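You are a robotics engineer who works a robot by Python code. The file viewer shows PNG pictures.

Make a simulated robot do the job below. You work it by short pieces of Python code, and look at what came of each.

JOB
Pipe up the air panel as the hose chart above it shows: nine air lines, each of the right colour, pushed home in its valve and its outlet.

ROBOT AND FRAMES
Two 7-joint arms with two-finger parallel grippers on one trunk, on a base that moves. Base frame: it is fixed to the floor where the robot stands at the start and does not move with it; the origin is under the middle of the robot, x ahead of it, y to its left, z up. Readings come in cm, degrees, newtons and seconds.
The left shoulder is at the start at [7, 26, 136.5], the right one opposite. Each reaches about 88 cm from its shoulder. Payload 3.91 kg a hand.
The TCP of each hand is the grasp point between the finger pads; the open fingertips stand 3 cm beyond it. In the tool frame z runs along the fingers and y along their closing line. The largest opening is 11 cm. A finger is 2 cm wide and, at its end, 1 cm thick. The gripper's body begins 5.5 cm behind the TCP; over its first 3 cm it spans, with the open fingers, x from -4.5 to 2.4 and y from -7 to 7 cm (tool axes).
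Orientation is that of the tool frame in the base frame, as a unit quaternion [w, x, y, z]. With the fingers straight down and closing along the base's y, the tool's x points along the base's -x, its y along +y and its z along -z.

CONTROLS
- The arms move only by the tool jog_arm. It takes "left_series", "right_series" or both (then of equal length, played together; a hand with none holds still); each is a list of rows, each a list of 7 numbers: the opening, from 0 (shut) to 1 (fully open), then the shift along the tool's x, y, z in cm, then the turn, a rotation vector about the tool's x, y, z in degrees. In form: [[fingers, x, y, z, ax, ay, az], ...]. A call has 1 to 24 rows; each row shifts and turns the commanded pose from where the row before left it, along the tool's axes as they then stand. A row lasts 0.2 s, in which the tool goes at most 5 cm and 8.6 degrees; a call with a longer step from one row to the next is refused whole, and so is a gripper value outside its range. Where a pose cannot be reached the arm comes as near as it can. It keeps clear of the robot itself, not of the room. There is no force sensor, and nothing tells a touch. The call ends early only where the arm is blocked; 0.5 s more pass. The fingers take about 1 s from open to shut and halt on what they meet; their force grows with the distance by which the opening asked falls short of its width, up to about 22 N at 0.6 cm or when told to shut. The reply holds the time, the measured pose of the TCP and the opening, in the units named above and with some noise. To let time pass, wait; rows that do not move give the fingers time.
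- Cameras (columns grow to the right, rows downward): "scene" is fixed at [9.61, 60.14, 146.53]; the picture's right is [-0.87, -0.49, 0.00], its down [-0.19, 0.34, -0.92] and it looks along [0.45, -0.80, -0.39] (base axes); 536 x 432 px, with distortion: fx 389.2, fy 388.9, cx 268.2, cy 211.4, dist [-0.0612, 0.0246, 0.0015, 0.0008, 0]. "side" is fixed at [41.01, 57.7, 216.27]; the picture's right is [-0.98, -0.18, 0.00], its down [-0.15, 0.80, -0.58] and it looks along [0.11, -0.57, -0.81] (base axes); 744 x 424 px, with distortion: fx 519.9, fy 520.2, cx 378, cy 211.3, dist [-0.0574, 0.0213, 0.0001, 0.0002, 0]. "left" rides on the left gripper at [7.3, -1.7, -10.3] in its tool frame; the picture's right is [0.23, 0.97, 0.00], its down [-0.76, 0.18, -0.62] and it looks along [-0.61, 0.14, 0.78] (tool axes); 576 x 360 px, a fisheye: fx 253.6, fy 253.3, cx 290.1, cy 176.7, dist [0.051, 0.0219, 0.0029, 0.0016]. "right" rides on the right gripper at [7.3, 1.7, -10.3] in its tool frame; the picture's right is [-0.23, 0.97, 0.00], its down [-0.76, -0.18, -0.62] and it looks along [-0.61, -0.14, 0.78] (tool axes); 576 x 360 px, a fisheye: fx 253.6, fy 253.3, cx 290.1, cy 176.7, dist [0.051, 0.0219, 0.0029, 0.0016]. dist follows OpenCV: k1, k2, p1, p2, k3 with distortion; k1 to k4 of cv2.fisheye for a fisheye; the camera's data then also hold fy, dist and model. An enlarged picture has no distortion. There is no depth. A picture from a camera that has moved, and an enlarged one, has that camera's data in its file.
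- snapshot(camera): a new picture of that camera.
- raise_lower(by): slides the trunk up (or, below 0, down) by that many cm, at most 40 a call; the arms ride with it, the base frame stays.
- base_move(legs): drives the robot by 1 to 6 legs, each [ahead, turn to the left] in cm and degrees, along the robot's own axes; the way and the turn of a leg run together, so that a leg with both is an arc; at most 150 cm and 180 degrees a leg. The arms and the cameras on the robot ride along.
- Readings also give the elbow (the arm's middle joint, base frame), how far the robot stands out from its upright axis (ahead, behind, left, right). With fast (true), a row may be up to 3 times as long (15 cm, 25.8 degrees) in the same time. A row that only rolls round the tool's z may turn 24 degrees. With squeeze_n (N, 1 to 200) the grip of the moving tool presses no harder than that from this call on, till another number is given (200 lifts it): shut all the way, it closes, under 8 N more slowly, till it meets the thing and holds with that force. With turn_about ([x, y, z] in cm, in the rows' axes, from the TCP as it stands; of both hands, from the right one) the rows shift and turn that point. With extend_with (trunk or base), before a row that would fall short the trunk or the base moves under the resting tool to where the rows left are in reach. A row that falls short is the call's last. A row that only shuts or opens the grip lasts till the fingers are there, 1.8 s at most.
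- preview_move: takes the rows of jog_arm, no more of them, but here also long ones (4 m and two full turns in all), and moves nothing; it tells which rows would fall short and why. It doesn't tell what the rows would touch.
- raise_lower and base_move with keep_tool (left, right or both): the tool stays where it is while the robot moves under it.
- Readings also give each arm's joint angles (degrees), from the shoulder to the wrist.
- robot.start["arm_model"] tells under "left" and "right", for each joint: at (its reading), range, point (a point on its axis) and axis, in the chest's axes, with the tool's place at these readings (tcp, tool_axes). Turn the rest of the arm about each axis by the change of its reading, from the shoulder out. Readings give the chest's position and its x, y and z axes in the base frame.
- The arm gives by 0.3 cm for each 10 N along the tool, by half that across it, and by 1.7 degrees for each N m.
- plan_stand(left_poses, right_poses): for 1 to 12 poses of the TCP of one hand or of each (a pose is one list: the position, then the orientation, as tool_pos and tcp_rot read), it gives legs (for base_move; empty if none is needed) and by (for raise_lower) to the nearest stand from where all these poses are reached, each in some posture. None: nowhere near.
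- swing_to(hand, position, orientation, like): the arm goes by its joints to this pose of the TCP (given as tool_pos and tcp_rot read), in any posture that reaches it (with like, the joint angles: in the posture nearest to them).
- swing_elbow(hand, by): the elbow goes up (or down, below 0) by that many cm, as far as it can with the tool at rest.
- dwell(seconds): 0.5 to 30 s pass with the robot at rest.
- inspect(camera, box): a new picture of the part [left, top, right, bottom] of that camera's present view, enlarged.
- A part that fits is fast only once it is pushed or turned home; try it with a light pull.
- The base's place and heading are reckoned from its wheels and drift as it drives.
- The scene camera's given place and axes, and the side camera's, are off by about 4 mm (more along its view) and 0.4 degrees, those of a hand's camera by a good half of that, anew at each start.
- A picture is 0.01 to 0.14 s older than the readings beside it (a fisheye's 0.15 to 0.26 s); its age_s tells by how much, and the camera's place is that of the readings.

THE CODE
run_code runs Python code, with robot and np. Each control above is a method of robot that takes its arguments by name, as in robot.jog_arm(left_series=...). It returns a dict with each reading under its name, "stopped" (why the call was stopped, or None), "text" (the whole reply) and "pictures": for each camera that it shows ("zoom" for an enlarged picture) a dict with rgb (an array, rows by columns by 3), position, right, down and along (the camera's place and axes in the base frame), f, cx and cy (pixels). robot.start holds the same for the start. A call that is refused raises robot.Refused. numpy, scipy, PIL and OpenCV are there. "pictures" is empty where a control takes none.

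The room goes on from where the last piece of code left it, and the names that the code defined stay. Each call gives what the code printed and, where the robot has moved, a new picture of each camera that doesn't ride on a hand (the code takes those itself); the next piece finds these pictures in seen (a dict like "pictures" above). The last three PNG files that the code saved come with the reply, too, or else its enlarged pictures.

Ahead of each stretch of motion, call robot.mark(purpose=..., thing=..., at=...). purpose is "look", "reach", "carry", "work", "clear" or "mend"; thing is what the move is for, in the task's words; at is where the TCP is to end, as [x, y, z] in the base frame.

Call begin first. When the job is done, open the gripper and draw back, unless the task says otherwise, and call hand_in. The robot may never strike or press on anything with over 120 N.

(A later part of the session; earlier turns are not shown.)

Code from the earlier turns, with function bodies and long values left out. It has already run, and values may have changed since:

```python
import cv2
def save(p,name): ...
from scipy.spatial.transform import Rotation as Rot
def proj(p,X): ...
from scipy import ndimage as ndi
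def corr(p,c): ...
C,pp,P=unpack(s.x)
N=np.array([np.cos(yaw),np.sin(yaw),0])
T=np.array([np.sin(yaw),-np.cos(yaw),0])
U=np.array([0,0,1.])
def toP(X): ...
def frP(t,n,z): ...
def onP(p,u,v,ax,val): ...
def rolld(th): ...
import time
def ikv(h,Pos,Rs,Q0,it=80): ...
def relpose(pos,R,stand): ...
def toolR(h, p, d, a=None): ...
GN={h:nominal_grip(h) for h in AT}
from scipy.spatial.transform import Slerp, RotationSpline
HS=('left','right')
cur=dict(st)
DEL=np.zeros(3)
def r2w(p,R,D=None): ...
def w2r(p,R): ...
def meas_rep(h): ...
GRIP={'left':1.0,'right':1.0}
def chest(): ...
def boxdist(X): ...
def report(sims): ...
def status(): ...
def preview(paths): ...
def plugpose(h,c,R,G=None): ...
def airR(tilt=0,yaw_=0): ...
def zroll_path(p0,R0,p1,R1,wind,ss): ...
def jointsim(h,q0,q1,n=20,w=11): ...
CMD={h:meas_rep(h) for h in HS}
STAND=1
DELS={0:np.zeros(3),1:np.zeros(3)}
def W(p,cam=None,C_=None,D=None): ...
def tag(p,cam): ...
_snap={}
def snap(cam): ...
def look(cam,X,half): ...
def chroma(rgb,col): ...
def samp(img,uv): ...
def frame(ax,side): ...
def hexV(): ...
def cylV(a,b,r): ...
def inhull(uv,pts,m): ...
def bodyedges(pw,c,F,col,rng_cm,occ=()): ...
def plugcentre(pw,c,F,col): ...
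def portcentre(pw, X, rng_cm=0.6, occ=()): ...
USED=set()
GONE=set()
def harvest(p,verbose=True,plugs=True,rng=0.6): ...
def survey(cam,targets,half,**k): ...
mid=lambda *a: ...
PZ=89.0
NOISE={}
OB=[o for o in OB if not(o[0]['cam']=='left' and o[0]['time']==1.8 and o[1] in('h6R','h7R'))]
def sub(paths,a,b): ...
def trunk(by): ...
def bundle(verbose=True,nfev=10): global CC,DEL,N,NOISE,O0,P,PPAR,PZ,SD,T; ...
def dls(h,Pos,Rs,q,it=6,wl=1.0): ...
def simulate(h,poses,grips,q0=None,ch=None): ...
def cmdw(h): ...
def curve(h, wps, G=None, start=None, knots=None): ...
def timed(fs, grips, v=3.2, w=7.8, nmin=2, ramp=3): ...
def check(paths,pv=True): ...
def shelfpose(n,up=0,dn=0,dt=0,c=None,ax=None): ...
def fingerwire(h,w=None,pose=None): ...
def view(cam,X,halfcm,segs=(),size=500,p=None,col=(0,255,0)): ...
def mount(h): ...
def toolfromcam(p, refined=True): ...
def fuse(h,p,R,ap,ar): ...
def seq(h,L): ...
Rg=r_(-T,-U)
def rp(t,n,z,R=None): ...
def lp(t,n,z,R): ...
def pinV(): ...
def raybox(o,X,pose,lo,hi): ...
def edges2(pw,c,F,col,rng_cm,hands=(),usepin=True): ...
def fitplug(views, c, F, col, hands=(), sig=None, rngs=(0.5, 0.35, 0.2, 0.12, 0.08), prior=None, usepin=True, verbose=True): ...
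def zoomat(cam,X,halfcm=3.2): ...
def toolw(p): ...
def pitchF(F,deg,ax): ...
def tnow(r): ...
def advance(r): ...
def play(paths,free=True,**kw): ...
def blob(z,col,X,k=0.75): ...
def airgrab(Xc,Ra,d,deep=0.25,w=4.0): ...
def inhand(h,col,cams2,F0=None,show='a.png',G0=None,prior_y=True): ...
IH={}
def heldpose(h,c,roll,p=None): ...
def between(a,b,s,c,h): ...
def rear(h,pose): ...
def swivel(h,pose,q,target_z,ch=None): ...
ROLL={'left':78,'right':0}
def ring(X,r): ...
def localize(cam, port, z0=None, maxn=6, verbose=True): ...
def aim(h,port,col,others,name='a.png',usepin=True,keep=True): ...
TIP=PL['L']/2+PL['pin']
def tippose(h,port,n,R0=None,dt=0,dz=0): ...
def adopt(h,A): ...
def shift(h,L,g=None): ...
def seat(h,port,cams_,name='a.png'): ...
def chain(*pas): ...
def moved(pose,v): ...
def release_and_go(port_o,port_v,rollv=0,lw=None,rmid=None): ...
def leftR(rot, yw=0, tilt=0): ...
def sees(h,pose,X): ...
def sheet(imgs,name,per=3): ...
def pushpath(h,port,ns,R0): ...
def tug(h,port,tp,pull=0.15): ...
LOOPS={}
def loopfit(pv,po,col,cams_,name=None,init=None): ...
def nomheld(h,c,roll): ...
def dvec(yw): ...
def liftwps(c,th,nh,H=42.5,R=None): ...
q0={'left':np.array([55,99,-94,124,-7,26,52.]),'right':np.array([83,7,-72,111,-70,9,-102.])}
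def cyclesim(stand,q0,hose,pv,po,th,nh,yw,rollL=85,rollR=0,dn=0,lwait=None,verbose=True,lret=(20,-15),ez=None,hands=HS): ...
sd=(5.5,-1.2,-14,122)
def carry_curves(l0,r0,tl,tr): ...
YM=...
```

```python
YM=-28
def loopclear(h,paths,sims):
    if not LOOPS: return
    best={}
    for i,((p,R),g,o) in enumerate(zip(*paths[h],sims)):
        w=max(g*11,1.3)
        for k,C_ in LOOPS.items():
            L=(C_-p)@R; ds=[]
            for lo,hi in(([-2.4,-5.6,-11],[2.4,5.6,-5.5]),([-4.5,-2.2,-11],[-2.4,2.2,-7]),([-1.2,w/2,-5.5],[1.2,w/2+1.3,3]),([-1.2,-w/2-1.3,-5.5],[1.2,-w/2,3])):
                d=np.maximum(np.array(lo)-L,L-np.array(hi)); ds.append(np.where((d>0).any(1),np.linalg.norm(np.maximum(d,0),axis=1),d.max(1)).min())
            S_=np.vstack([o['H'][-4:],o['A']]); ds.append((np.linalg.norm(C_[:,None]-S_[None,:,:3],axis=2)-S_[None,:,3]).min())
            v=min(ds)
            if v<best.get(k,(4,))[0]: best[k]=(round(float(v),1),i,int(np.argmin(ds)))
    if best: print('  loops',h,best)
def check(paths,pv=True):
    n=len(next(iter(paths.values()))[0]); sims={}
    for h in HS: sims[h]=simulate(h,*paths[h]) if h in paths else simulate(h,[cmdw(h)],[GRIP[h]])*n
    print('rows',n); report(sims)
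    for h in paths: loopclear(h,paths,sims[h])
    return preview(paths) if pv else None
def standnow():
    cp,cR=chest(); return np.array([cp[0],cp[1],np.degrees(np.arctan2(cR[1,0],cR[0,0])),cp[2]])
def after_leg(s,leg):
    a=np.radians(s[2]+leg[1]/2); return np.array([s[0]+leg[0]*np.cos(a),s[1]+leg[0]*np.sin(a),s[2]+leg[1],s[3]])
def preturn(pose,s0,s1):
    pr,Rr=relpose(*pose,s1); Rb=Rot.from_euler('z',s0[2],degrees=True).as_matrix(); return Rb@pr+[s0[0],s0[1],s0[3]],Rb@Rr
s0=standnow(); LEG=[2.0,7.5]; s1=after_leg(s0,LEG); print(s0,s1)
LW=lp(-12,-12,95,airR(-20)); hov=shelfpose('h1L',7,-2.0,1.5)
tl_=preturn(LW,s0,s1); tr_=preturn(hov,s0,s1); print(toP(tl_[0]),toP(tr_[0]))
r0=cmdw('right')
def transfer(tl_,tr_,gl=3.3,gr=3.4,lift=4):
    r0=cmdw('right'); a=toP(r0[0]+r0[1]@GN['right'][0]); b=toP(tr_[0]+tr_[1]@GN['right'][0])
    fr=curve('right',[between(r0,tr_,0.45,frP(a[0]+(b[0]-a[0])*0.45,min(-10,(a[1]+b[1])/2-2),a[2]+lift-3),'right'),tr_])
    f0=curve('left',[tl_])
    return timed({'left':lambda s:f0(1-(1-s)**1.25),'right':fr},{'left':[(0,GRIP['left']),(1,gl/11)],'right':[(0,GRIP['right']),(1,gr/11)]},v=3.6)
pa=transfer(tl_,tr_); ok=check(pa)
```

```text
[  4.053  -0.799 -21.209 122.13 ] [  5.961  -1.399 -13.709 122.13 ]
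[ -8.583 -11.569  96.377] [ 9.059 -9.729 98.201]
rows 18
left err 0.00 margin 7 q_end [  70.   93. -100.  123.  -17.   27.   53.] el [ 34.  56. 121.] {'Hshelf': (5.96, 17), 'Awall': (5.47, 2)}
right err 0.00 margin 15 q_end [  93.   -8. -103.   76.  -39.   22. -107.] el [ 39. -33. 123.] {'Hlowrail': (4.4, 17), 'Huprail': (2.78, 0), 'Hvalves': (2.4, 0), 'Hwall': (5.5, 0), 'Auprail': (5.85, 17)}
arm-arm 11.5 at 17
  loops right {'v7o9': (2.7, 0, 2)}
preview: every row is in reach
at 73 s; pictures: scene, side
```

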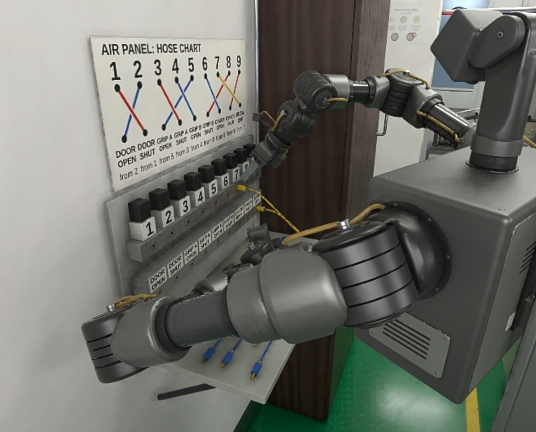

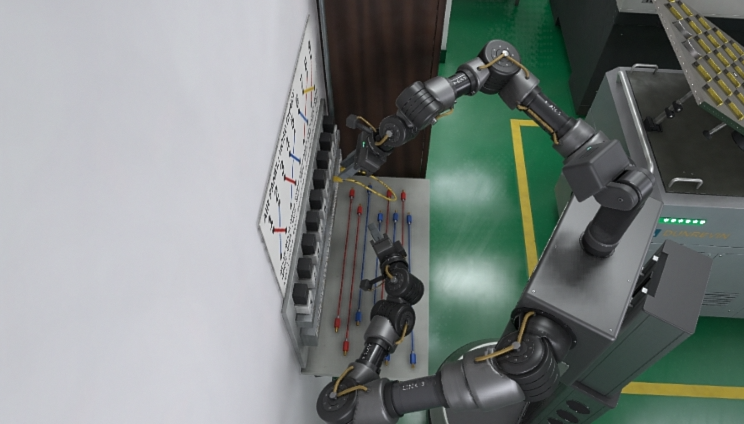

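```python
hov=shelfpose('h1L',7,-3.0,1.5); tr_=preturn(hov,s0,s1); pa=transfer(tl_,tr_)
robot.mark(purpose='reach',thing='red air line for valve 9, first plug',at=[float(x) for x in w2r(*shelfpose('h1L',0,-0.5))[0]])
play(pa); status()
def basemove(legs):
    global STAND,DEL
    c0=(np.array(cur['chest position']),np.array(cur['chest axes']).T)
    r=robot.base_move(legs=legs); advance(r); print(r['stopped'])
    STAND+=1; DELS[STAND]=DELS[STAND-1].copy(); DEL=DELS[STAND]
    for h in HS: CMD[h]=meas_rep(h); fuse(h,*toolfromcam(snap(h),False),0.5,0.5)
basemove([LEG]); status()
survey('right',[P['h1L'],P['h0L'],P['h2L'],P['h3L'],P['h5L'],P['h4L'],P['h7L'],P['h6L'],P['o1'],P['o2'],P['o3']],45,rng=1.0)
survey('left',[P['h7L'],P['h5L'],P['h3L'],P['h1L'],P['o1'],P['o3']],35,rng=1.0)
bad=bundle(2)
save(snap('right'),'a.png')
```

```text
left tcpP [ -8.447 -11.758  96.39 ] w 3.21 off [ 0.095 -0.131  0.009] [ 0.08 -0.12  0.1 ] q [ 66.  93. -96. 124. -16.  27.  53.] el [ 34.  56. 121.]
right tcpP [  8.944 -10.749  98.2  ] w 3.33 off [ 0.011 -0.02  -0.001] [ 0.12  0.01 -0.09] q [  92.   -7. -102.   79.  -40.   19. -106.] el [ 39. -34. 123.]
t 76.6 chest [3.91, -0.69, 122.26] [4.04, -0.98, -21.0]
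None
left tcpP [-14.028 -12.054  96.39 ] w 3.21 off [-0.078 -0.039 -0.032] [-0.09 -0.   -0.01] q [ 66.  93. -96. 124. -16.  27.  53.] el [ 28.  59. 122.]
right tcpP [ 3.288 -8.919 98.21 ] w 3.33 off [0.013 0.01  0.052] [-0.08 -0.07  0.07] q [  93.   -7. -102.   78.  -40.   20. -106.] el [ 45. -29. 123.]
t 78.3 chest [5.98, -1.43, 122.1] [6.06, -1.04, -13.5]
right []
right ['h0L']
right []
right ['h3L', 'h5L']
right []
right []
right ['h7L']
right []
right ['o1']
right []
right []
left ['h7L']
left ['h4L', 'h5L', 'h6L']
left ['h2L', 'h3L']
left ['h0L']
left ['o1']
left ['o7']
outliers []
it 5 median 0.33 panel [ 63.714  11.852   0.12    6.199 110.079  99.081] 6.85 PZ 88.742 sd [0.045 0.047 0.001 0.002 0.023 0.023 0.023] DEL [ 0.093 -0.136 -0.128]
scene [-0.34  -0.247  0.847  0.112 -0.253  0.005] sd [0.083 0.043 0.056 0.017 0.049 0.029]
side [-0.086 -0.169  0.329 -0.123  0.173  0.135] sd [0.174 0.164 0.088 0.059 0.066 0.062]
left [-0.307 -0.176  0.362 -0.114  0.103  0.11 ] sd [0.03  0.026 0.025 0.03  0.038 0.031]
right [-0.079  0.114 -0.02  -0.226  0.387  0.057] sd [0.03  0.027 0.027 0.036 0.038 0.036]
noise rms [0.065 0.059 0.051 0.045 0.062 0.064]
at 78 s; pictures: scene, side, a.png
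```

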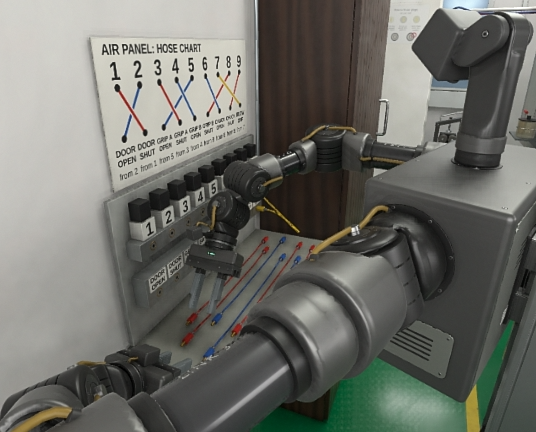

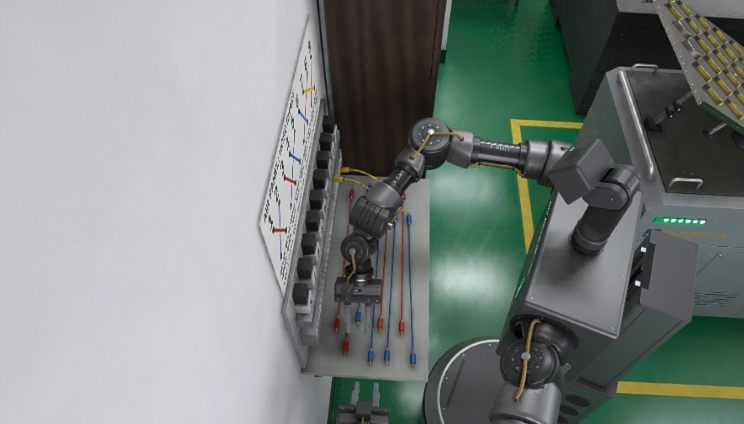

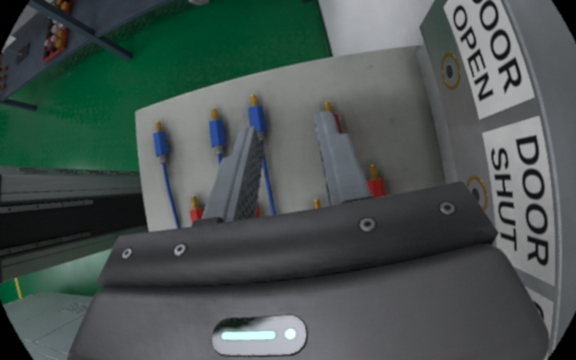

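```python
GN['right']=(np.array([-0.284,-0.1,2.974]),GN['right'][1])
def adopt_refined(h,a=0.85): fuse(h,*toolfromcam(snap(h)),a,0.7)
for h in HS: adopt_refined(h)
g=shelfpose('h1L',-0.08,-0.45)
pa=timed({'right':curve('right',[shelfpose('h1L',2.0,-0.5),g],knots=[0,0.6,1])},{'right':3.3/11},v=1.5,nmin=5)
if check(pa): play(pa); status()
X=P['h1L']+0.3*U
sheet([view(c,X,3.2) for c in('right','left','side')],'a.png')
```

```text
rows 10
left err 0.00 margin 20 q_end [ 66.  93. -96. 124. -17.  27.  53.] el [ 29.  59. 121.] {}
right err 0.00 margin 10 q_end [  86.  -13. -108.   64.  -36.   22. -113.] el [ 45. -25. 119.] {'Hshelf': (0.06, 9), 'Hlowrail': (0.6, 9), 'Huprail': (0.53, 5), 'Hvalves': (1.77, 3), 'Hwall': (3.93, 9), 'Alowrail': (0.9, 9), 'Auprail': (0.83, 5), 'Avalves': (2.08, 3), 'Awall': (4.23, 9)}
arm-arm 10.6 at 3
preview: every row is in reach
left tcpP [-14.182 -11.963  96.51 ] w 3.21 off [-0.059  0.061  0.089] [0.07 0.   0.08] q [ 66.  93. -96. 124. -16.  27.  53.] el [ 28.  59. 122.]
right tcpP [ 1.523 -6.219 91.19 ] w 3.33 off [-0.118  0.001  0.047] [-0.08 -0.12 -0.02] q [  86.  -13. -108.   65.  -36.   22. -113.] el [ 44. -25. 119.]
t 80.5 chest [6.0, -1.28, 122.22] [6.06, -1.04, -13.5]
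at 81 s; pictures: scene, side, a.png
```

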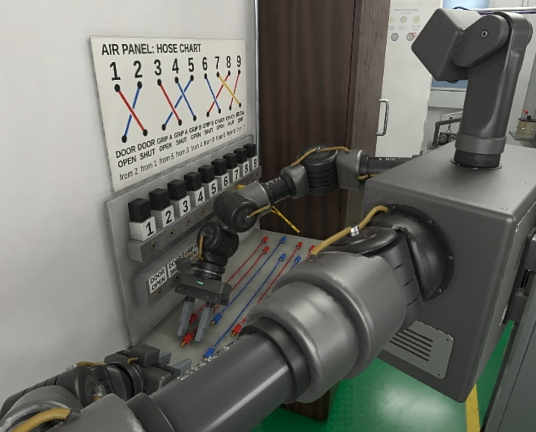

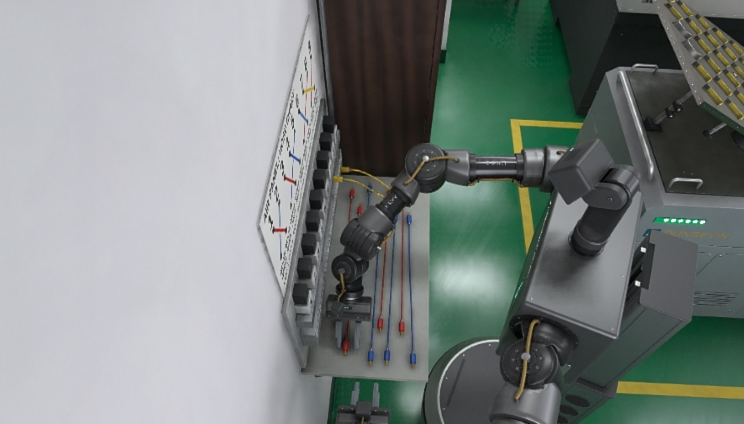

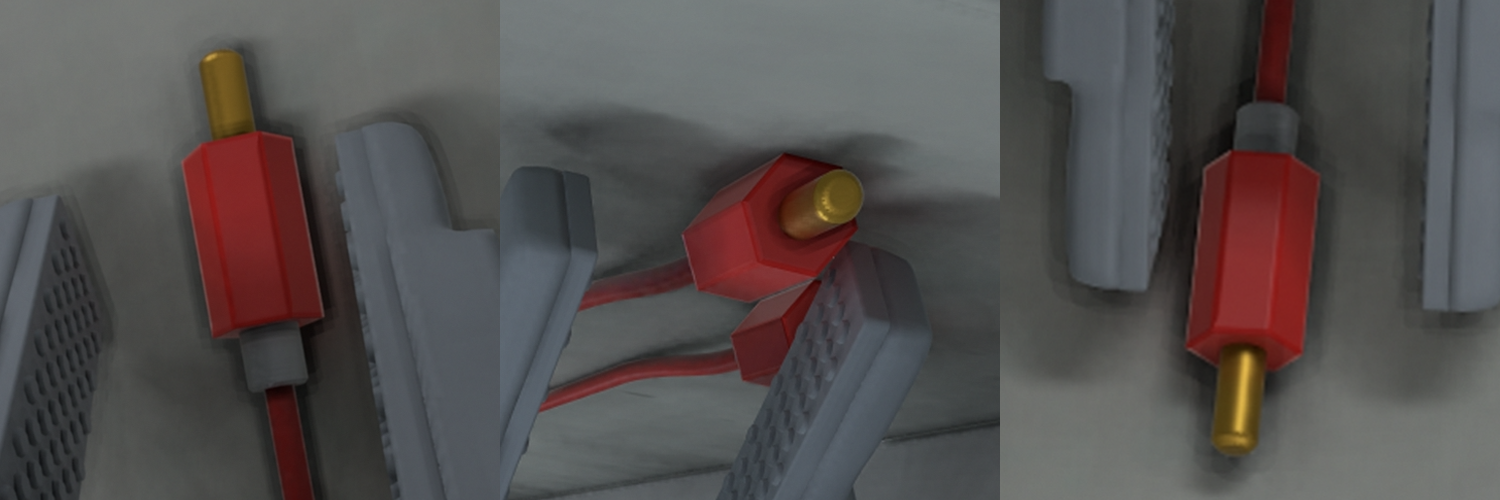

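```python
def liftpath(c,th,nh,R=None,H=42.6,arc=11,pitch=0):
    R=cmdw('right')[1] if R is None else R; t0,n0,_=toP(c); ta=th-arc; pts=[]
    Ha=0.35+np.sqrt(40.2**2-arc**2)
    for x in(3,12,24,32): pts.append((t0+(ta-1-t0)*(x/33)**1.5,n0+(nh-n0)*min(1,x/25),x))
    pts+=[(ta+0.6,nh,Ha-1.4),(ta+arc*0.35,nh,Ha+0.45),(ta+arc*0.75,nh,40.25),(th-0.3,nh,40.9),(th,nh,H)]
    kn=np.r_[0,np.cumsum([1.3,2.4,3,2.2,2.1,1.9,2.0,1.9,1.6])]; kn/=kn[-1]
    return curve('right',[plugpose('right',frP(t,n,PZ+x),R) for t,n,x in pts],knots=kn)
def grip_lift(c,th,nh,**k):
    g=cmdw('right'); pa=timed({'right':liftpath(c,th,nh,**k)},{'right':0},v=3.6,nmin=22,ramp=2)
    return chain({'right':([g,g],[1.7/11,0])},pa)
pa=grip_lift(P['h1L']-0.45*N,13,-7.6)
if check(pa):
    robot.mark(purpose='carry',thing='red air line for valve 9',at=[float(x) for x in w2r(*pa['right'][0][-1])[0]])
    play(sub(pa,0,2),free=False); print(cur['right_width']); GONE.add('h1')
    if 1.1<cur['right_width']<1.55: play(sub(pa,2,99)); status()
save(snap('left'),'a.png')
```

```text
rows 25
left err 0.00 margin 20 q_end [ 66.  93. -96. 124. -17.  26.  53.] el [ 29.  59. 121.] {}
right err 0.00 margin 10 q_end [ 129.    0.  -97.   61.  -56.   63. -108.] el [ 37. -32. 146.] {'Hshelf': (0.07, 0), 'Hlowrail': (0.63, 1), 'Huprail': (0.58, 3), 'Hvalves': (1.26, 5), 'Hwall': (3.95, 1), 'Alowrail': (0.93, 1), 'Auprail': (0.89, 3), 'Avalves': (1.56, 5), 'Awall': (4.25, 0)}
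arm-arm 10.3 at 4
preview: every row is in reach
1.36
left tcpP [-14.182 -11.963  96.51 ] w 3.21 off [-0.05   0.052  0.075] [0.05 0.   0.07] q [ 66.  93. -96. 124. -16.  27.  53.] el [ 28.  59. 122.]
right tcpP [ 14.605  -7.487 133.95 ] w 1.36 off [-0.06   0.012  0.102] [-0.11 -0.05  0.05] q [ 129.    0.  -99.   61.  -54.   64. -106.] el [ 37. -32. 146.]
t 86.4 chest [6.0, -1.28, 122.22] [6.06, -1.04, -13.5]
at 87 s; pictures: scene, side, a.png
```

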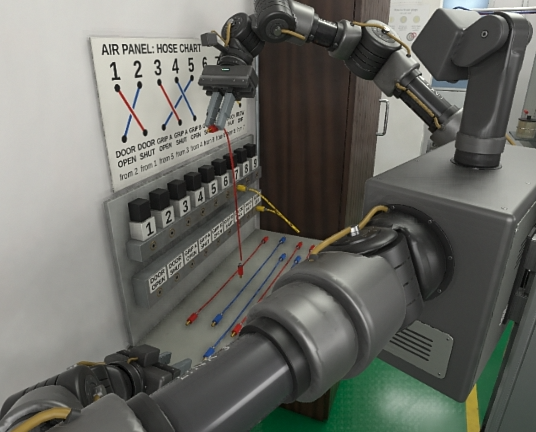

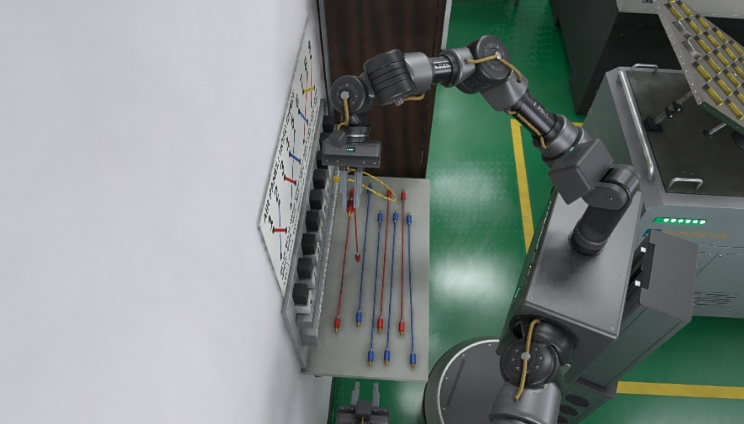

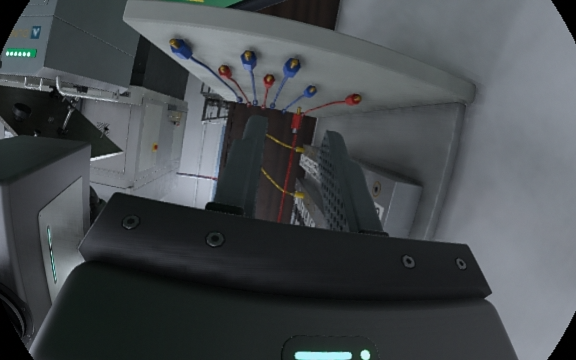

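```python
def track(col,Xd,n=8,cam='side'):
    out=[]
    for i in range(n):
        r=robot.snapshot(camera=cam); out.append((r.get('taken'),tag(r['pictures'][cam],cam)))
    res_=[]
    for tk,p in out:
        pw=W(p); ch=ndi.uniform_filter(chroma(p['rgb'],col),4)
        ts=np.arange(-8,8.01,0.2); ns=np.arange(-3,3.01,0.2); G_=np.array([Xd+a*T+b*N for a in ts for b in ns]); v=samp(ch,proj(pw,G_)); w=np.clip(v-0.85*v.max(),0,None)
        res_.append(toP((G_*w[:,None]).sum(0)/w.sum())); print(tk,p['age_s'],res_[-1].round(1))
    return np.array(res_)
Xd=frP(19.1,-7.6,PZ+42.6-38.7); track('r',Xd,10); save(snap('left'),'a.png')
```

```text
0.04 [24.6 -7.  92.6]
 0.037 [24.4 -6.9 92.6]
 0.09 [23.5 -7.  92.6]
 0.067 [19.9 -7.6 92.6]
 0.054 [16.7 -8.2 92.6]
 0.04 [14.7 -8.8 92.6]
 0.084 [14.5 -8.9 92.6]
 0.06 [15.8 -8.8 92.6]
 0.037 [18.6 -8.4 92.6]
 0.091 [20.3 -8.  92.6]
at 90 s; pictures: a.png
```

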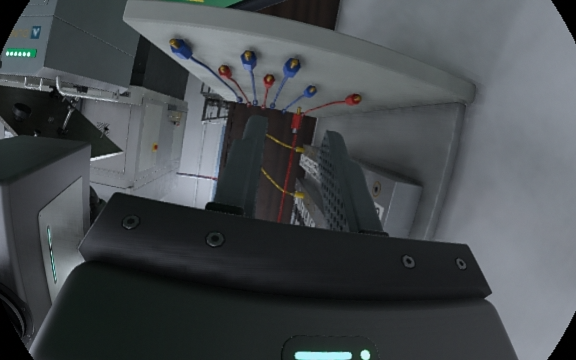

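```python
Xd=frP(19.3,-7.85,PZ+42.6-38.7); yw=10; Ra=airR(0,yw); d=dvec(yw)
stop=plugpose('left',Xd-2.15*d,Ra)
pa=timed({'left':curve('left',[lp(4,-10.5,94.5,airR(-9,yw*0.6)),plugpose('left',Xd-5*d,Ra),stop],knots=[0,0.45,0.8,1])},{'left':[(0,GRIP['left']),(0.6,0.03),(1,0.03)]},v=3.0,ramp=4)
if check(pa):
    robot.mark(purpose='reach',thing='red air line, hanging plug',at=[float(x) for x in w2r(*plugpose('left',Xd,Ra))[0]])
    play(pa); status()
    ims=[]
    for i in range(6):
        _snap.clear(); ims.append(cv2.resize(snap('left')['rgb'][40:260,190:410],(400,400))); time.sleep(0.15)
    sheet(ims,'a.png')
```

```text
rows 17
left err 0.00 margin 12 q_end [ 80.  39. -94. 120. -43. -22.  98.] el [ 54.  36. 117.] {'Hshelf': (3.62, 16), 'Hlowrail': (3.29, 16), 'Huprail': (4.89, 16), 'Hvalves': (5.75, 16), 'Auprail': (3.4, 16), 'Avalves': (3.48, 16), 'Awall': (3.7, 16)}
right err 0.00 margin 23 q_end [ 129.    0.  -99.   62.  -54.   63. -106.] el [ 36. -32. 146.] {'Hwall': (5.22, 0), 'Awall': (5.53, 16)}
arm-arm 17.0 at 16
preview: every row is in reach
left tcpP [15.719 -8.429 94.62 ] w 0.31 off [-0.015  0.034 -0.014] [-0.12  0.16 -0.06] q [ 80.  39. -93. 120. -44. -22.  98.] el [ 54.  36. 117.]
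right tcpP [ 14.625  -7.49  133.92 ] w 1.36 off [-0.034  0.008  0.061] [ 0.12 -0.06 -0.04] q [ 130.    0.  -99.   61.  -54.   64. -106.] el [ 36. -32. 146.]
t 96.7 chest [6.05, -1.32, 121.84] [6.06, -1.04, -13.5]
at 98 s; pictures: scene, side, a.png
```

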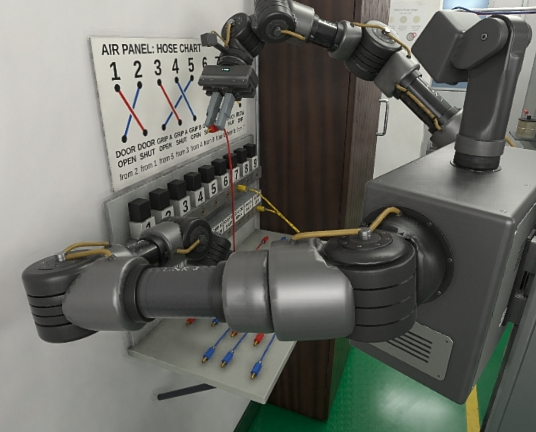

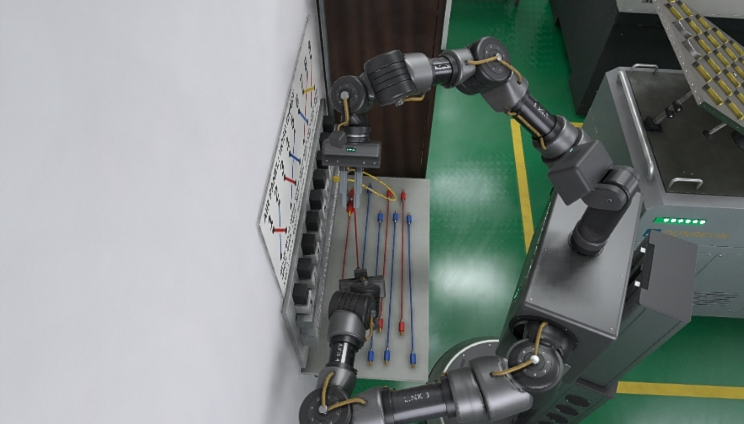

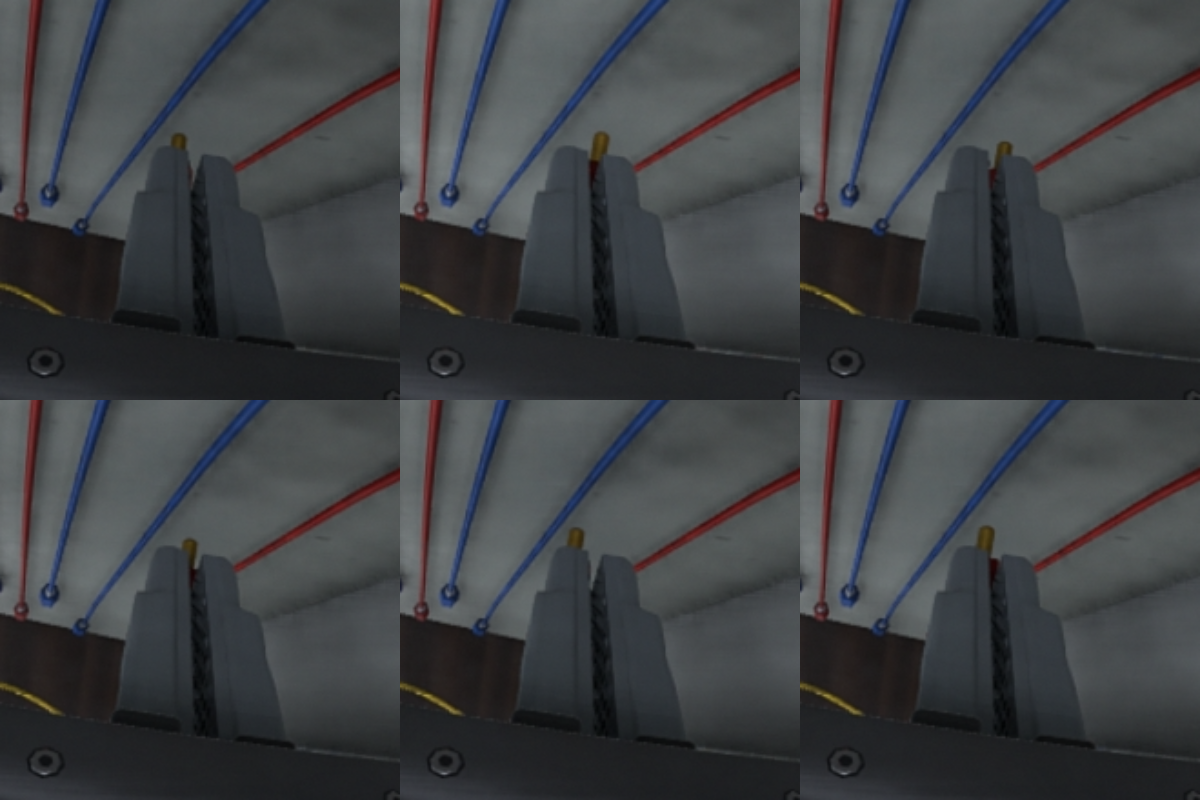

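```python
def pintip(pw,X):
    m=(chroma(pw['rgb'],'y')>28)&(pw['rgb'][...,1].astype(int)>0.55*pw['rgb'][...,0])&(pw['rgb'][...,1].astype(int)<0.95*pw['rgb'][...,0]); lab,n=ndi.label(m)
    if n==0: return None
    uv=proj(pw,X); cs=np.array(ndi.center_of_mass(m,lab,range(1,n+1)))[:,::-1]; sz=ndi.sum(m,lab,range(1,n+1)); dd=np.linalg.norm(cs-uv,axis=1)+1000*(sz<12); i=dd.argmin()
    yy,xx=np.nonzero(lab==i+1); k=yy<=yy.min()+2; return xx[k].mean(),yy.min()-0.5
ps_=[]
for i in range(9):
    _snap.clear(); ps_.append(snap('left')); time.sleep(0.08)
for p in ps_:
    pw=W(p); uv=pintip(pw,Xd-2.2*U); print(np.round(uv,1),onP(pw,*uv,2,Xd[2]-2.5).round(2))
print(proj(pw,Xd-2.5*U)); save(ps_[-1],'a.png')
```

```text
[293.5 114.5] [19.9  -7.85 90.14]
[293.5 114.5] [19.9  -7.85 90.14]
[293.5 114.5] [19.9  -7.85 90.14]
[293.5 114.5] [19.9  -7.85 90.14]
[293.5 114.5] [19.9  -7.85 90.14]
[293.5 114.5] [19.9  -7.85 90.14]
[293.5 114.5] [19.9  -7.85 90.14]
[293.5 114.5] [19.9  -7.85 90.14]
[293.5 114.5] [19.9  -7.85 90.14]
[296.564 111.481]
at 99 s; pictures: a.png
```

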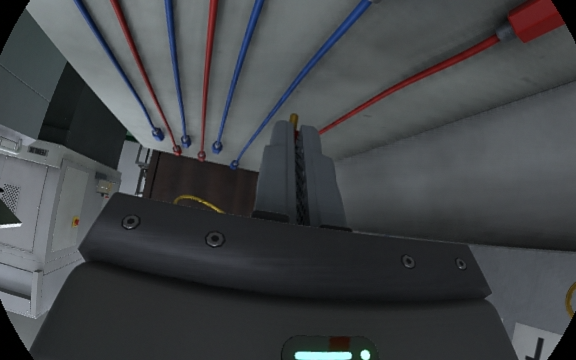

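```python
Xc=frP(19.5,-7.85,Xd[2]); l0=cmdw('left'); tg=plugpose('left',Xc+0.25*d,Ra)
pa=chain({'left':([l0,l0],[2.2/11,3.8/11])},timed({'left':curve('left',[tg])},{'left':3.8/11},v=1.2,nmin=3),{'left':([tg],[0])})
play(pa); status()
IH['left']=inhand('left','r',[],show='a.png')
IH['right']=inhand('right','r',['scene','side'],show='b.png')
```

```text
left tcpP [18.256 -8.035 94.51 ] w 1.33 off [-0.034  0.018 -0.091] [ 0.08 -0.15  0.02] q [ 81.  35. -94. 116. -44. -22. 100.] el [ 55.  33. 117.]
right tcpP [ 14.605  -7.487 133.92 ] w 1.36 off [-0.046  0.009  0.052] [-0.09 -0.   -0.01] q [ 130.    0.  -99.   61.  -54.   64. -106.] el [ 36. -32. 146.]
t 101.8 chest [6.05, -1.31, 121.81] [6.06, -1.04, -13.5]
fit n [41] med 0.32 sd [0.023 0.046 0.021] [1.4 0.6 0.3] shifts [[-0.0, 0.0]]
left in tool [ 0.327 -0.053  2.473] axis [0.684 0.011 0.73 ] a 46.9 yaw 0.6 roll 11.0
fit n [39, 50, 57] med 0.46 sd [0.008 0.013 0.04 ] [0.7 0.2 0.1] shifts [[-0.0, -0.0], [0.02, -0.12], [0.02, -0.14]]
right in tool [-0.201 -0.115  2.915] axis [0.769 0.004 0.639] a 39.7 yaw 0.2 roll 1.0
at 102 s; pictures: scene, side, a.png, b.png
```

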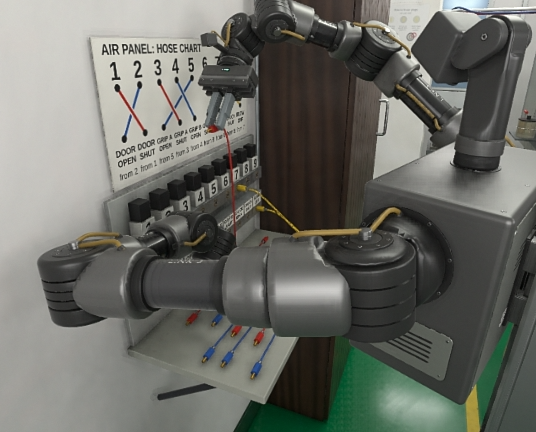

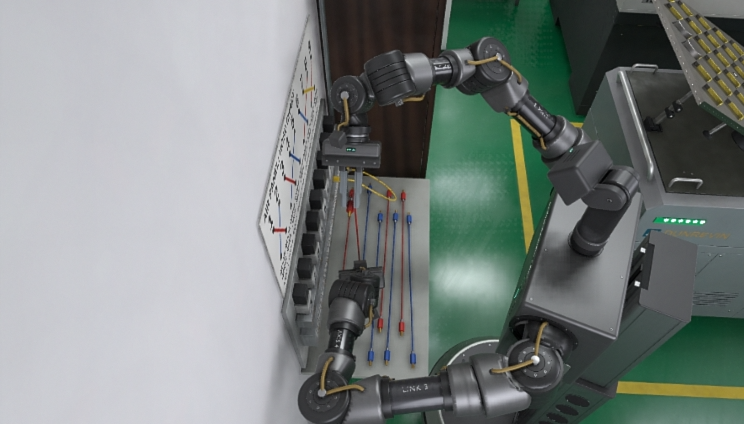

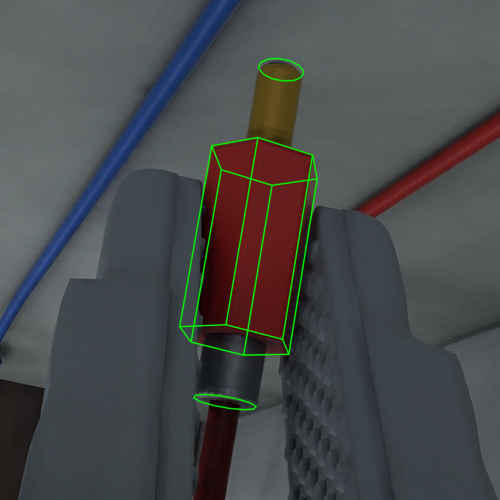

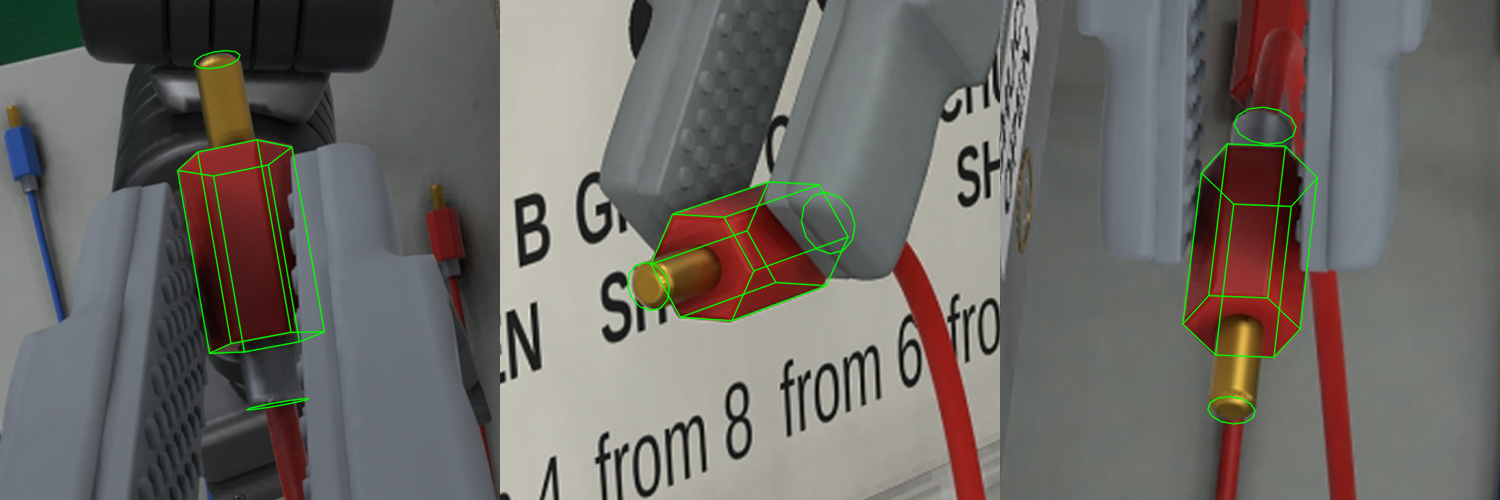

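```python
ROLL['left']=88
tl=heldpose('left',P['o8']-4.3*N,88); tr=heldpose('right',frP(45,-11,119),12)
pa=timed(carry_curves(cmdw('left'),cmdw('right'),tl,tr),{},v=2.6,w=7,ramp=4); ok=check(pa)
print(sees('right',tr,P['o8']-1.5*N))
print([float(round(np.linalg.norm(rear('left',a)-rear('right',b)),1)) for a,b in zip(pa['left'][0],pa['right'][0])])
```

```text
rows 23
left err 0.00 margin 18 q_end [  66.   -5. -111.   80.   55.  -58.  -38.] el [ 50.   9. 105.] {'Hshelf': (3.68, 0), 'Hlowrail': (2.97, 0), 'Huprail': (4.62, 0), 'Hvalves': (5.48, 0), 'Ashelf': (2.36, 22), 'Alowrail': (3.66, 16), 'Auprail': (2.89, 0), 'Avalves': (2.88, 0), 'Awall': (2.57, 6)}
right err 0.00 margin 9 q_end [ 129.   34. -102.  119.  -75.   -7.  -30.] el [ 28. -52. 142.] {'Hwall': (5.56, 0), 'Awall': (5.86, 0)}
arm-arm 13.6 at 22
  loops left {'v7o9': (-1.4, 22, 0)}
preview: every row is in reach
(array([259., 103.]), False, 37)
[37.1, 36.5, 35.7, 34.6, 33.5, 32.4, 31.5, 30.6, 29.8, 29.1, 28.4, 27.7, 26.9, 26.1, 25.4, 24.7, 24.0, 23.2, 22.5, 21.9, 21.4, 21.2, 21.1]
at 102 s; pictures: scene, side
```

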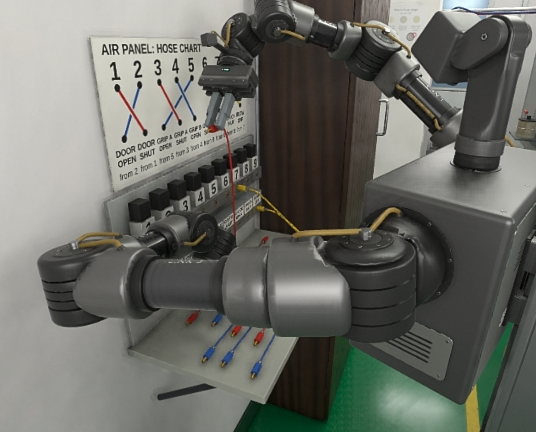

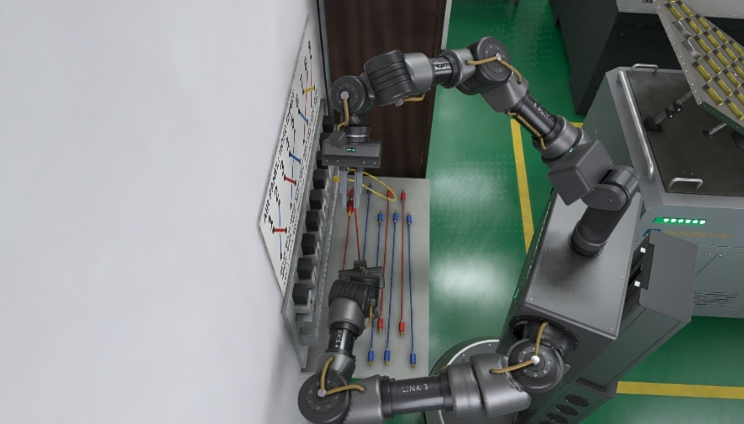

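```python
ROLL['left']=83
tl=heldpose('left',P['o8']-4.3*N,83)
pa=timed(carry_curves(cmdw('left'),cmdw('right'),tl,tr),{},v=2.6,w=7,ramp=4)
if check(pa):
    robot.mark(purpose='carry',thing='red air line to outlet CHUCK SHUT',at=[float(x) for x in w2r(*tl)[0]])
    play(pa); status(); A=aim('left','o8','r',['right','side']); save(snap('left'),'b.png')
```

```text
rows 23
left err 0.00 margin 18 q_end [  72.   -5. -115.   83.   46.  -64.  -30.] el [ 52.   8. 109.] {'Hshelf': (3.68, 0), 'Hlowrail': (2.97, 0), 'Huprail': (4.61, 0), 'Hvalves': (5.47, 0), 'Ashelf': (4.83, 22), 'Alowrail': (4.03, 16), 'Auprail': (2.02, 15), 'Avalves': (2.88, 0), 'Awall': (2.45, 7)}
right err 0.00 margin 9 q_end [ 129.   34. -102.  119.  -75.   -7.  -30.] el [ 28. -52. 142.] {'Hwall': (5.56, 0), 'Awall': (5.86, 0)}
arm-arm 13.3 at 22
  loops left {'v7o9': (-1.8, 22, 0)}
preview: every row is in reach
left tcpP [41.846 -6.348 99.38 ] w 1.33 off [-0.078 -0.015  0.033] [ 0.07 -0.02  0.18] q [  72.   -5. -115.   83.   46.  -64.  -30.] el [ 52.   9. 109.]
right tcpP [ 44.667 -12.597 121.24 ] w 1.36 off [ 0.028  0.079 -0.072] [-0.04  0.22  0.02] q [ 132.   33. -107.  119.  -71.   -6.  -29.] el [ 27. -52. 144.]
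t 106.8 chest [5.93, -1.28, 122.16] [6.06, -1.04, -13.5]
left ['o8', 'v8', 'v9'] corr [-0.03  0.27  0.18 -0.1  -0.02  0.01] res 0.6
right ['o6', 'o7', 'o8', 'v8', 'v9'] corr [ 0.16  0.18 -0.18 -0.05  0.08 -0.2 ] res 1.5
side [] corr [0. 0. 0. 0. 0. 0.] res None
fit n [36, 39, 58] med 0.45 sd [0.007 0.012 0.01 ] [0.9 0.3 0.3] shifts [[0.0, -0.0], [0.02, 0.04], [-0.02, -0.03]]
tip off (t,n,z) [-0.09  -2.001  0.259] axis deg (t,z) [ 0.04 -1.02] tool-cmd [ 0.12 -0.09  0.28] G [ 0.382 -0.066  2.276]
at 107 s; pictures: scene, side, a.png, b.png
```

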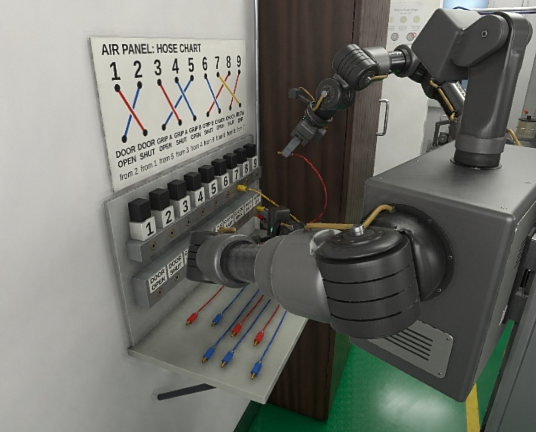

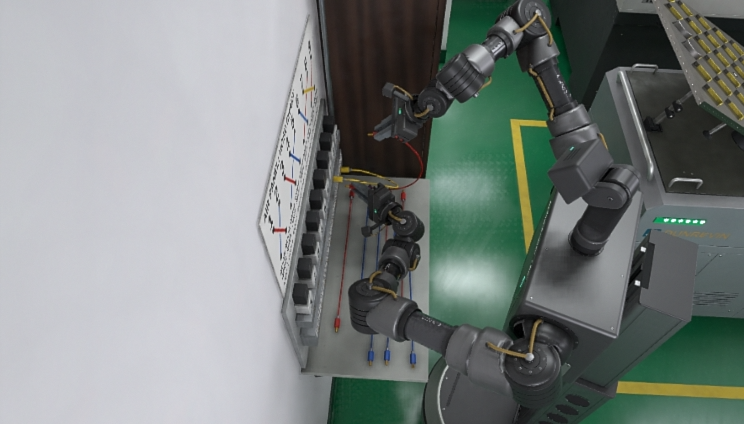

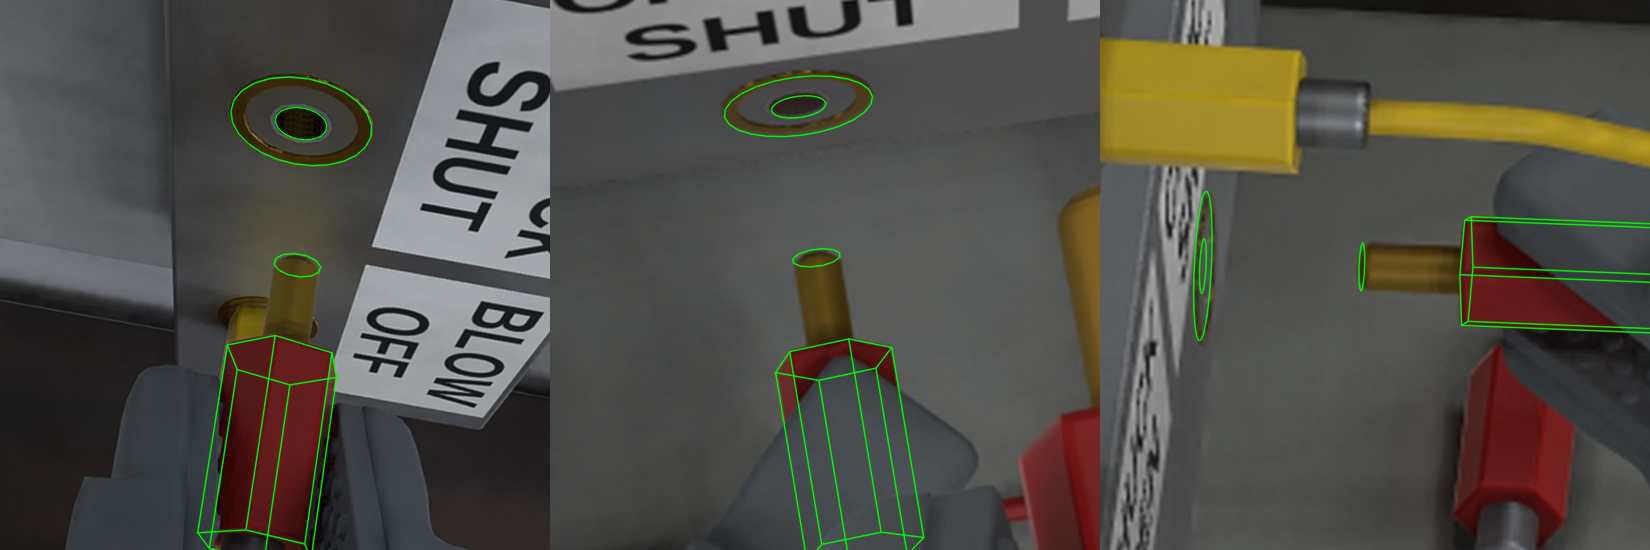

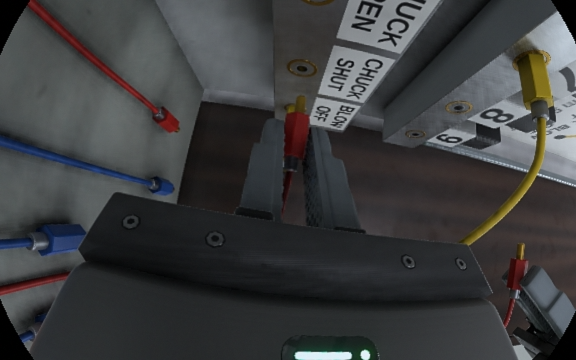

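```python
def addobs(A):
    for l in A['Ls']:
        if l['cam'] in HS: OB.extend(l['obs'])
addobs(A); bundle(2)
for h in HS: print(h,NOISE[(h,cur['time'])])
A=aim('left','o8','r',['right','side'])
```

```text
outliers []
it 5 median 0.33 panel [ 63.7    11.869   0.12    6.196 110.074  99.079] 6.87 PZ 88.744 sd [0.044 0.045 0.001 0.002 0.02  0.02  0.02 ] DEL [-0.042 -0.196 -0.191]
scene [-0.323 -0.242  0.865  0.108 -0.271 -0.007] sd [0.082 0.04  0.054 0.017 0.048 0.028]
side [-0.075 -0.154  0.37  -0.126  0.166  0.116] sd [0.173 0.163 0.085 0.059 0.066 0.062]
left [-0.291 -0.162  0.384 -0.125  0.112  0.107] sd [0.024 0.023 0.023 0.029 0.034 0.029]
right [-0.035  0.101 -0.038 -0.237  0.384 -0.005] sd [0.024 0.024 0.025 0.034 0.034 0.033]
noise rms [0.063 0.061 0.065 0.049 0.062 0.088]
left [-0.015  0.074  0.085 -0.092 -0.038 -0.002]
right [ 0.021  0.02  -0.126 -0.039  0.048 -0.244]
left ['o8', 'v8', 'v9'] corr [-0.02  0.09  0.1  -0.05 -0.02  0.  ] res 0.3
right ['o6', 'o7', 'o8', 'v8', 'v9'] corr [ 0.01  0.05 -0.16 -0.01  0.08 -0.23] res 1.4
side [] corr [0. 0. 0. 0. 0. 0.] res None
fit n [36, 40, 57] med 0.49 sd [0.007 0.012 0.01 ] [0.9 0.3 0.3] shifts [[0.0, -0.0], [0.02, 0.04], [-0.02, -0.03]]
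tip off (t,n,z) [-0.088 -1.999  0.258] axis deg (t,z) [ 0.02 -0.98] tool-cmd [0.02 0.09 0.26] G [ 0.36  -0.049  2.28 ]
at 107 s; pictures: a.png
```

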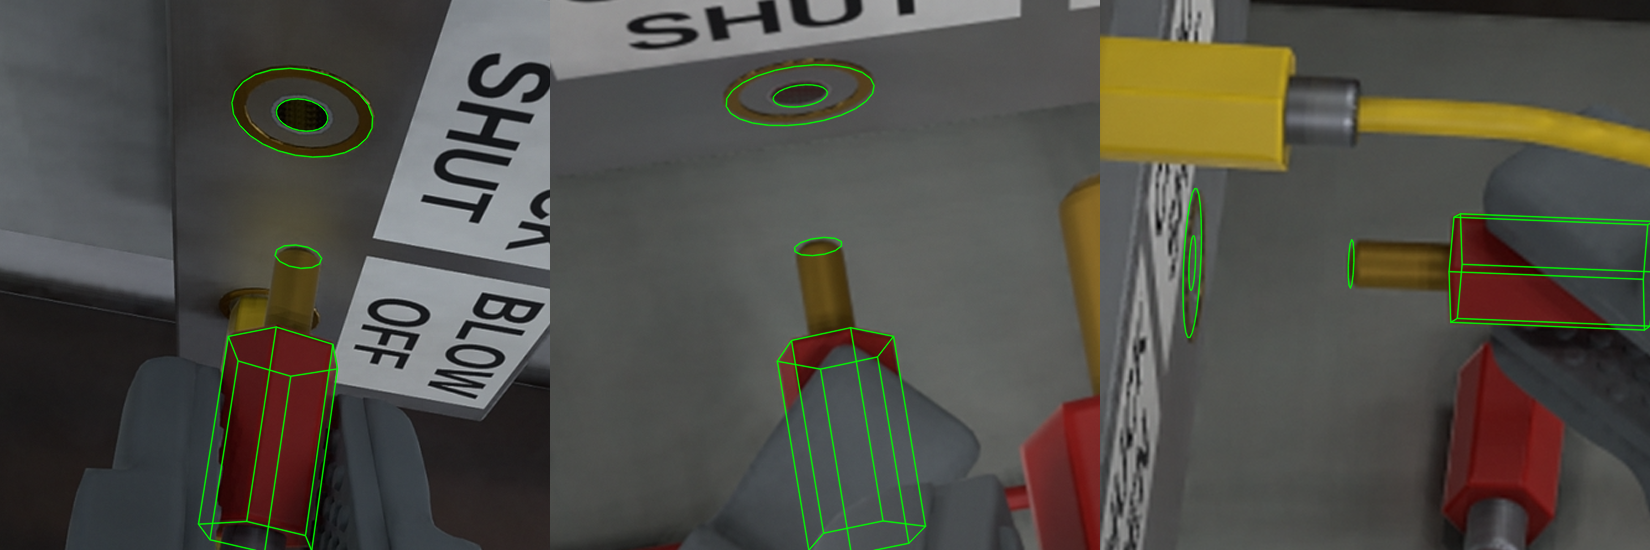

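```python
def ownpose(h,port,verbose=False):
    l=localize(h,port,verbose=verbose); q=corr(l['z'],l['x']); q['cam']=h; return r2w(*toolfromcam(q,False)),l
def insert(h,port,A,what):
    adopt(h,A); R0=cmdw(h)[1]
    robot.mark(purpose='work',thing=what,at=[float(x) for x in w2r(*tippose(h,port,1.3))[0]])
    play(pushpath(h,port,[-1.55,-0.9,-0.5,-0.35],R0),free=False)
    tp,l=ownpose(h,port); G,Ft=IH[h]; tip=toP(tp[0]+tp[1]@(G+TIP*Ft[:,0]))-toP(P[port]); print('at mouth',tip.round(3),sorted(l['ports']))
    if port in l['ports'] or len(l['ports'])>=3:
        if np.hypot(tip[0],tip[2])>0.15: print('too far off, stop'); return None
        CMD[h]=w2r(*tp)
    R0=cmdw(h)[1]
    play(pushpath(h,port,[-0.2,0.05,0.35,0.7,1.1,1.5,1.85,2.12,2.12],R0),free=False); USED.add(port)
    return seat(h,port,[h,'left' if h=='right' else 'right','side'])
tp=insert('left','o8',A,'push the red plug into outlet CHUCK SHUT')
```

```text
at mouth [ 0.065 -0.414  0.019] ['o7', 'o8', 'v8', 'v9']
left ['o7', 'v8', 'v9'] corr [ 0.08  0.08  0.01 -0.01 -0.    0.02] res 0.1
tool-cmd [-0.21 -0.84  0.01] rot [-0.07  0.04 -0.41] plug centre by hand [-0.06 -1.22 -0.01]
at 110 s; pictures: scene, side, a.png
```

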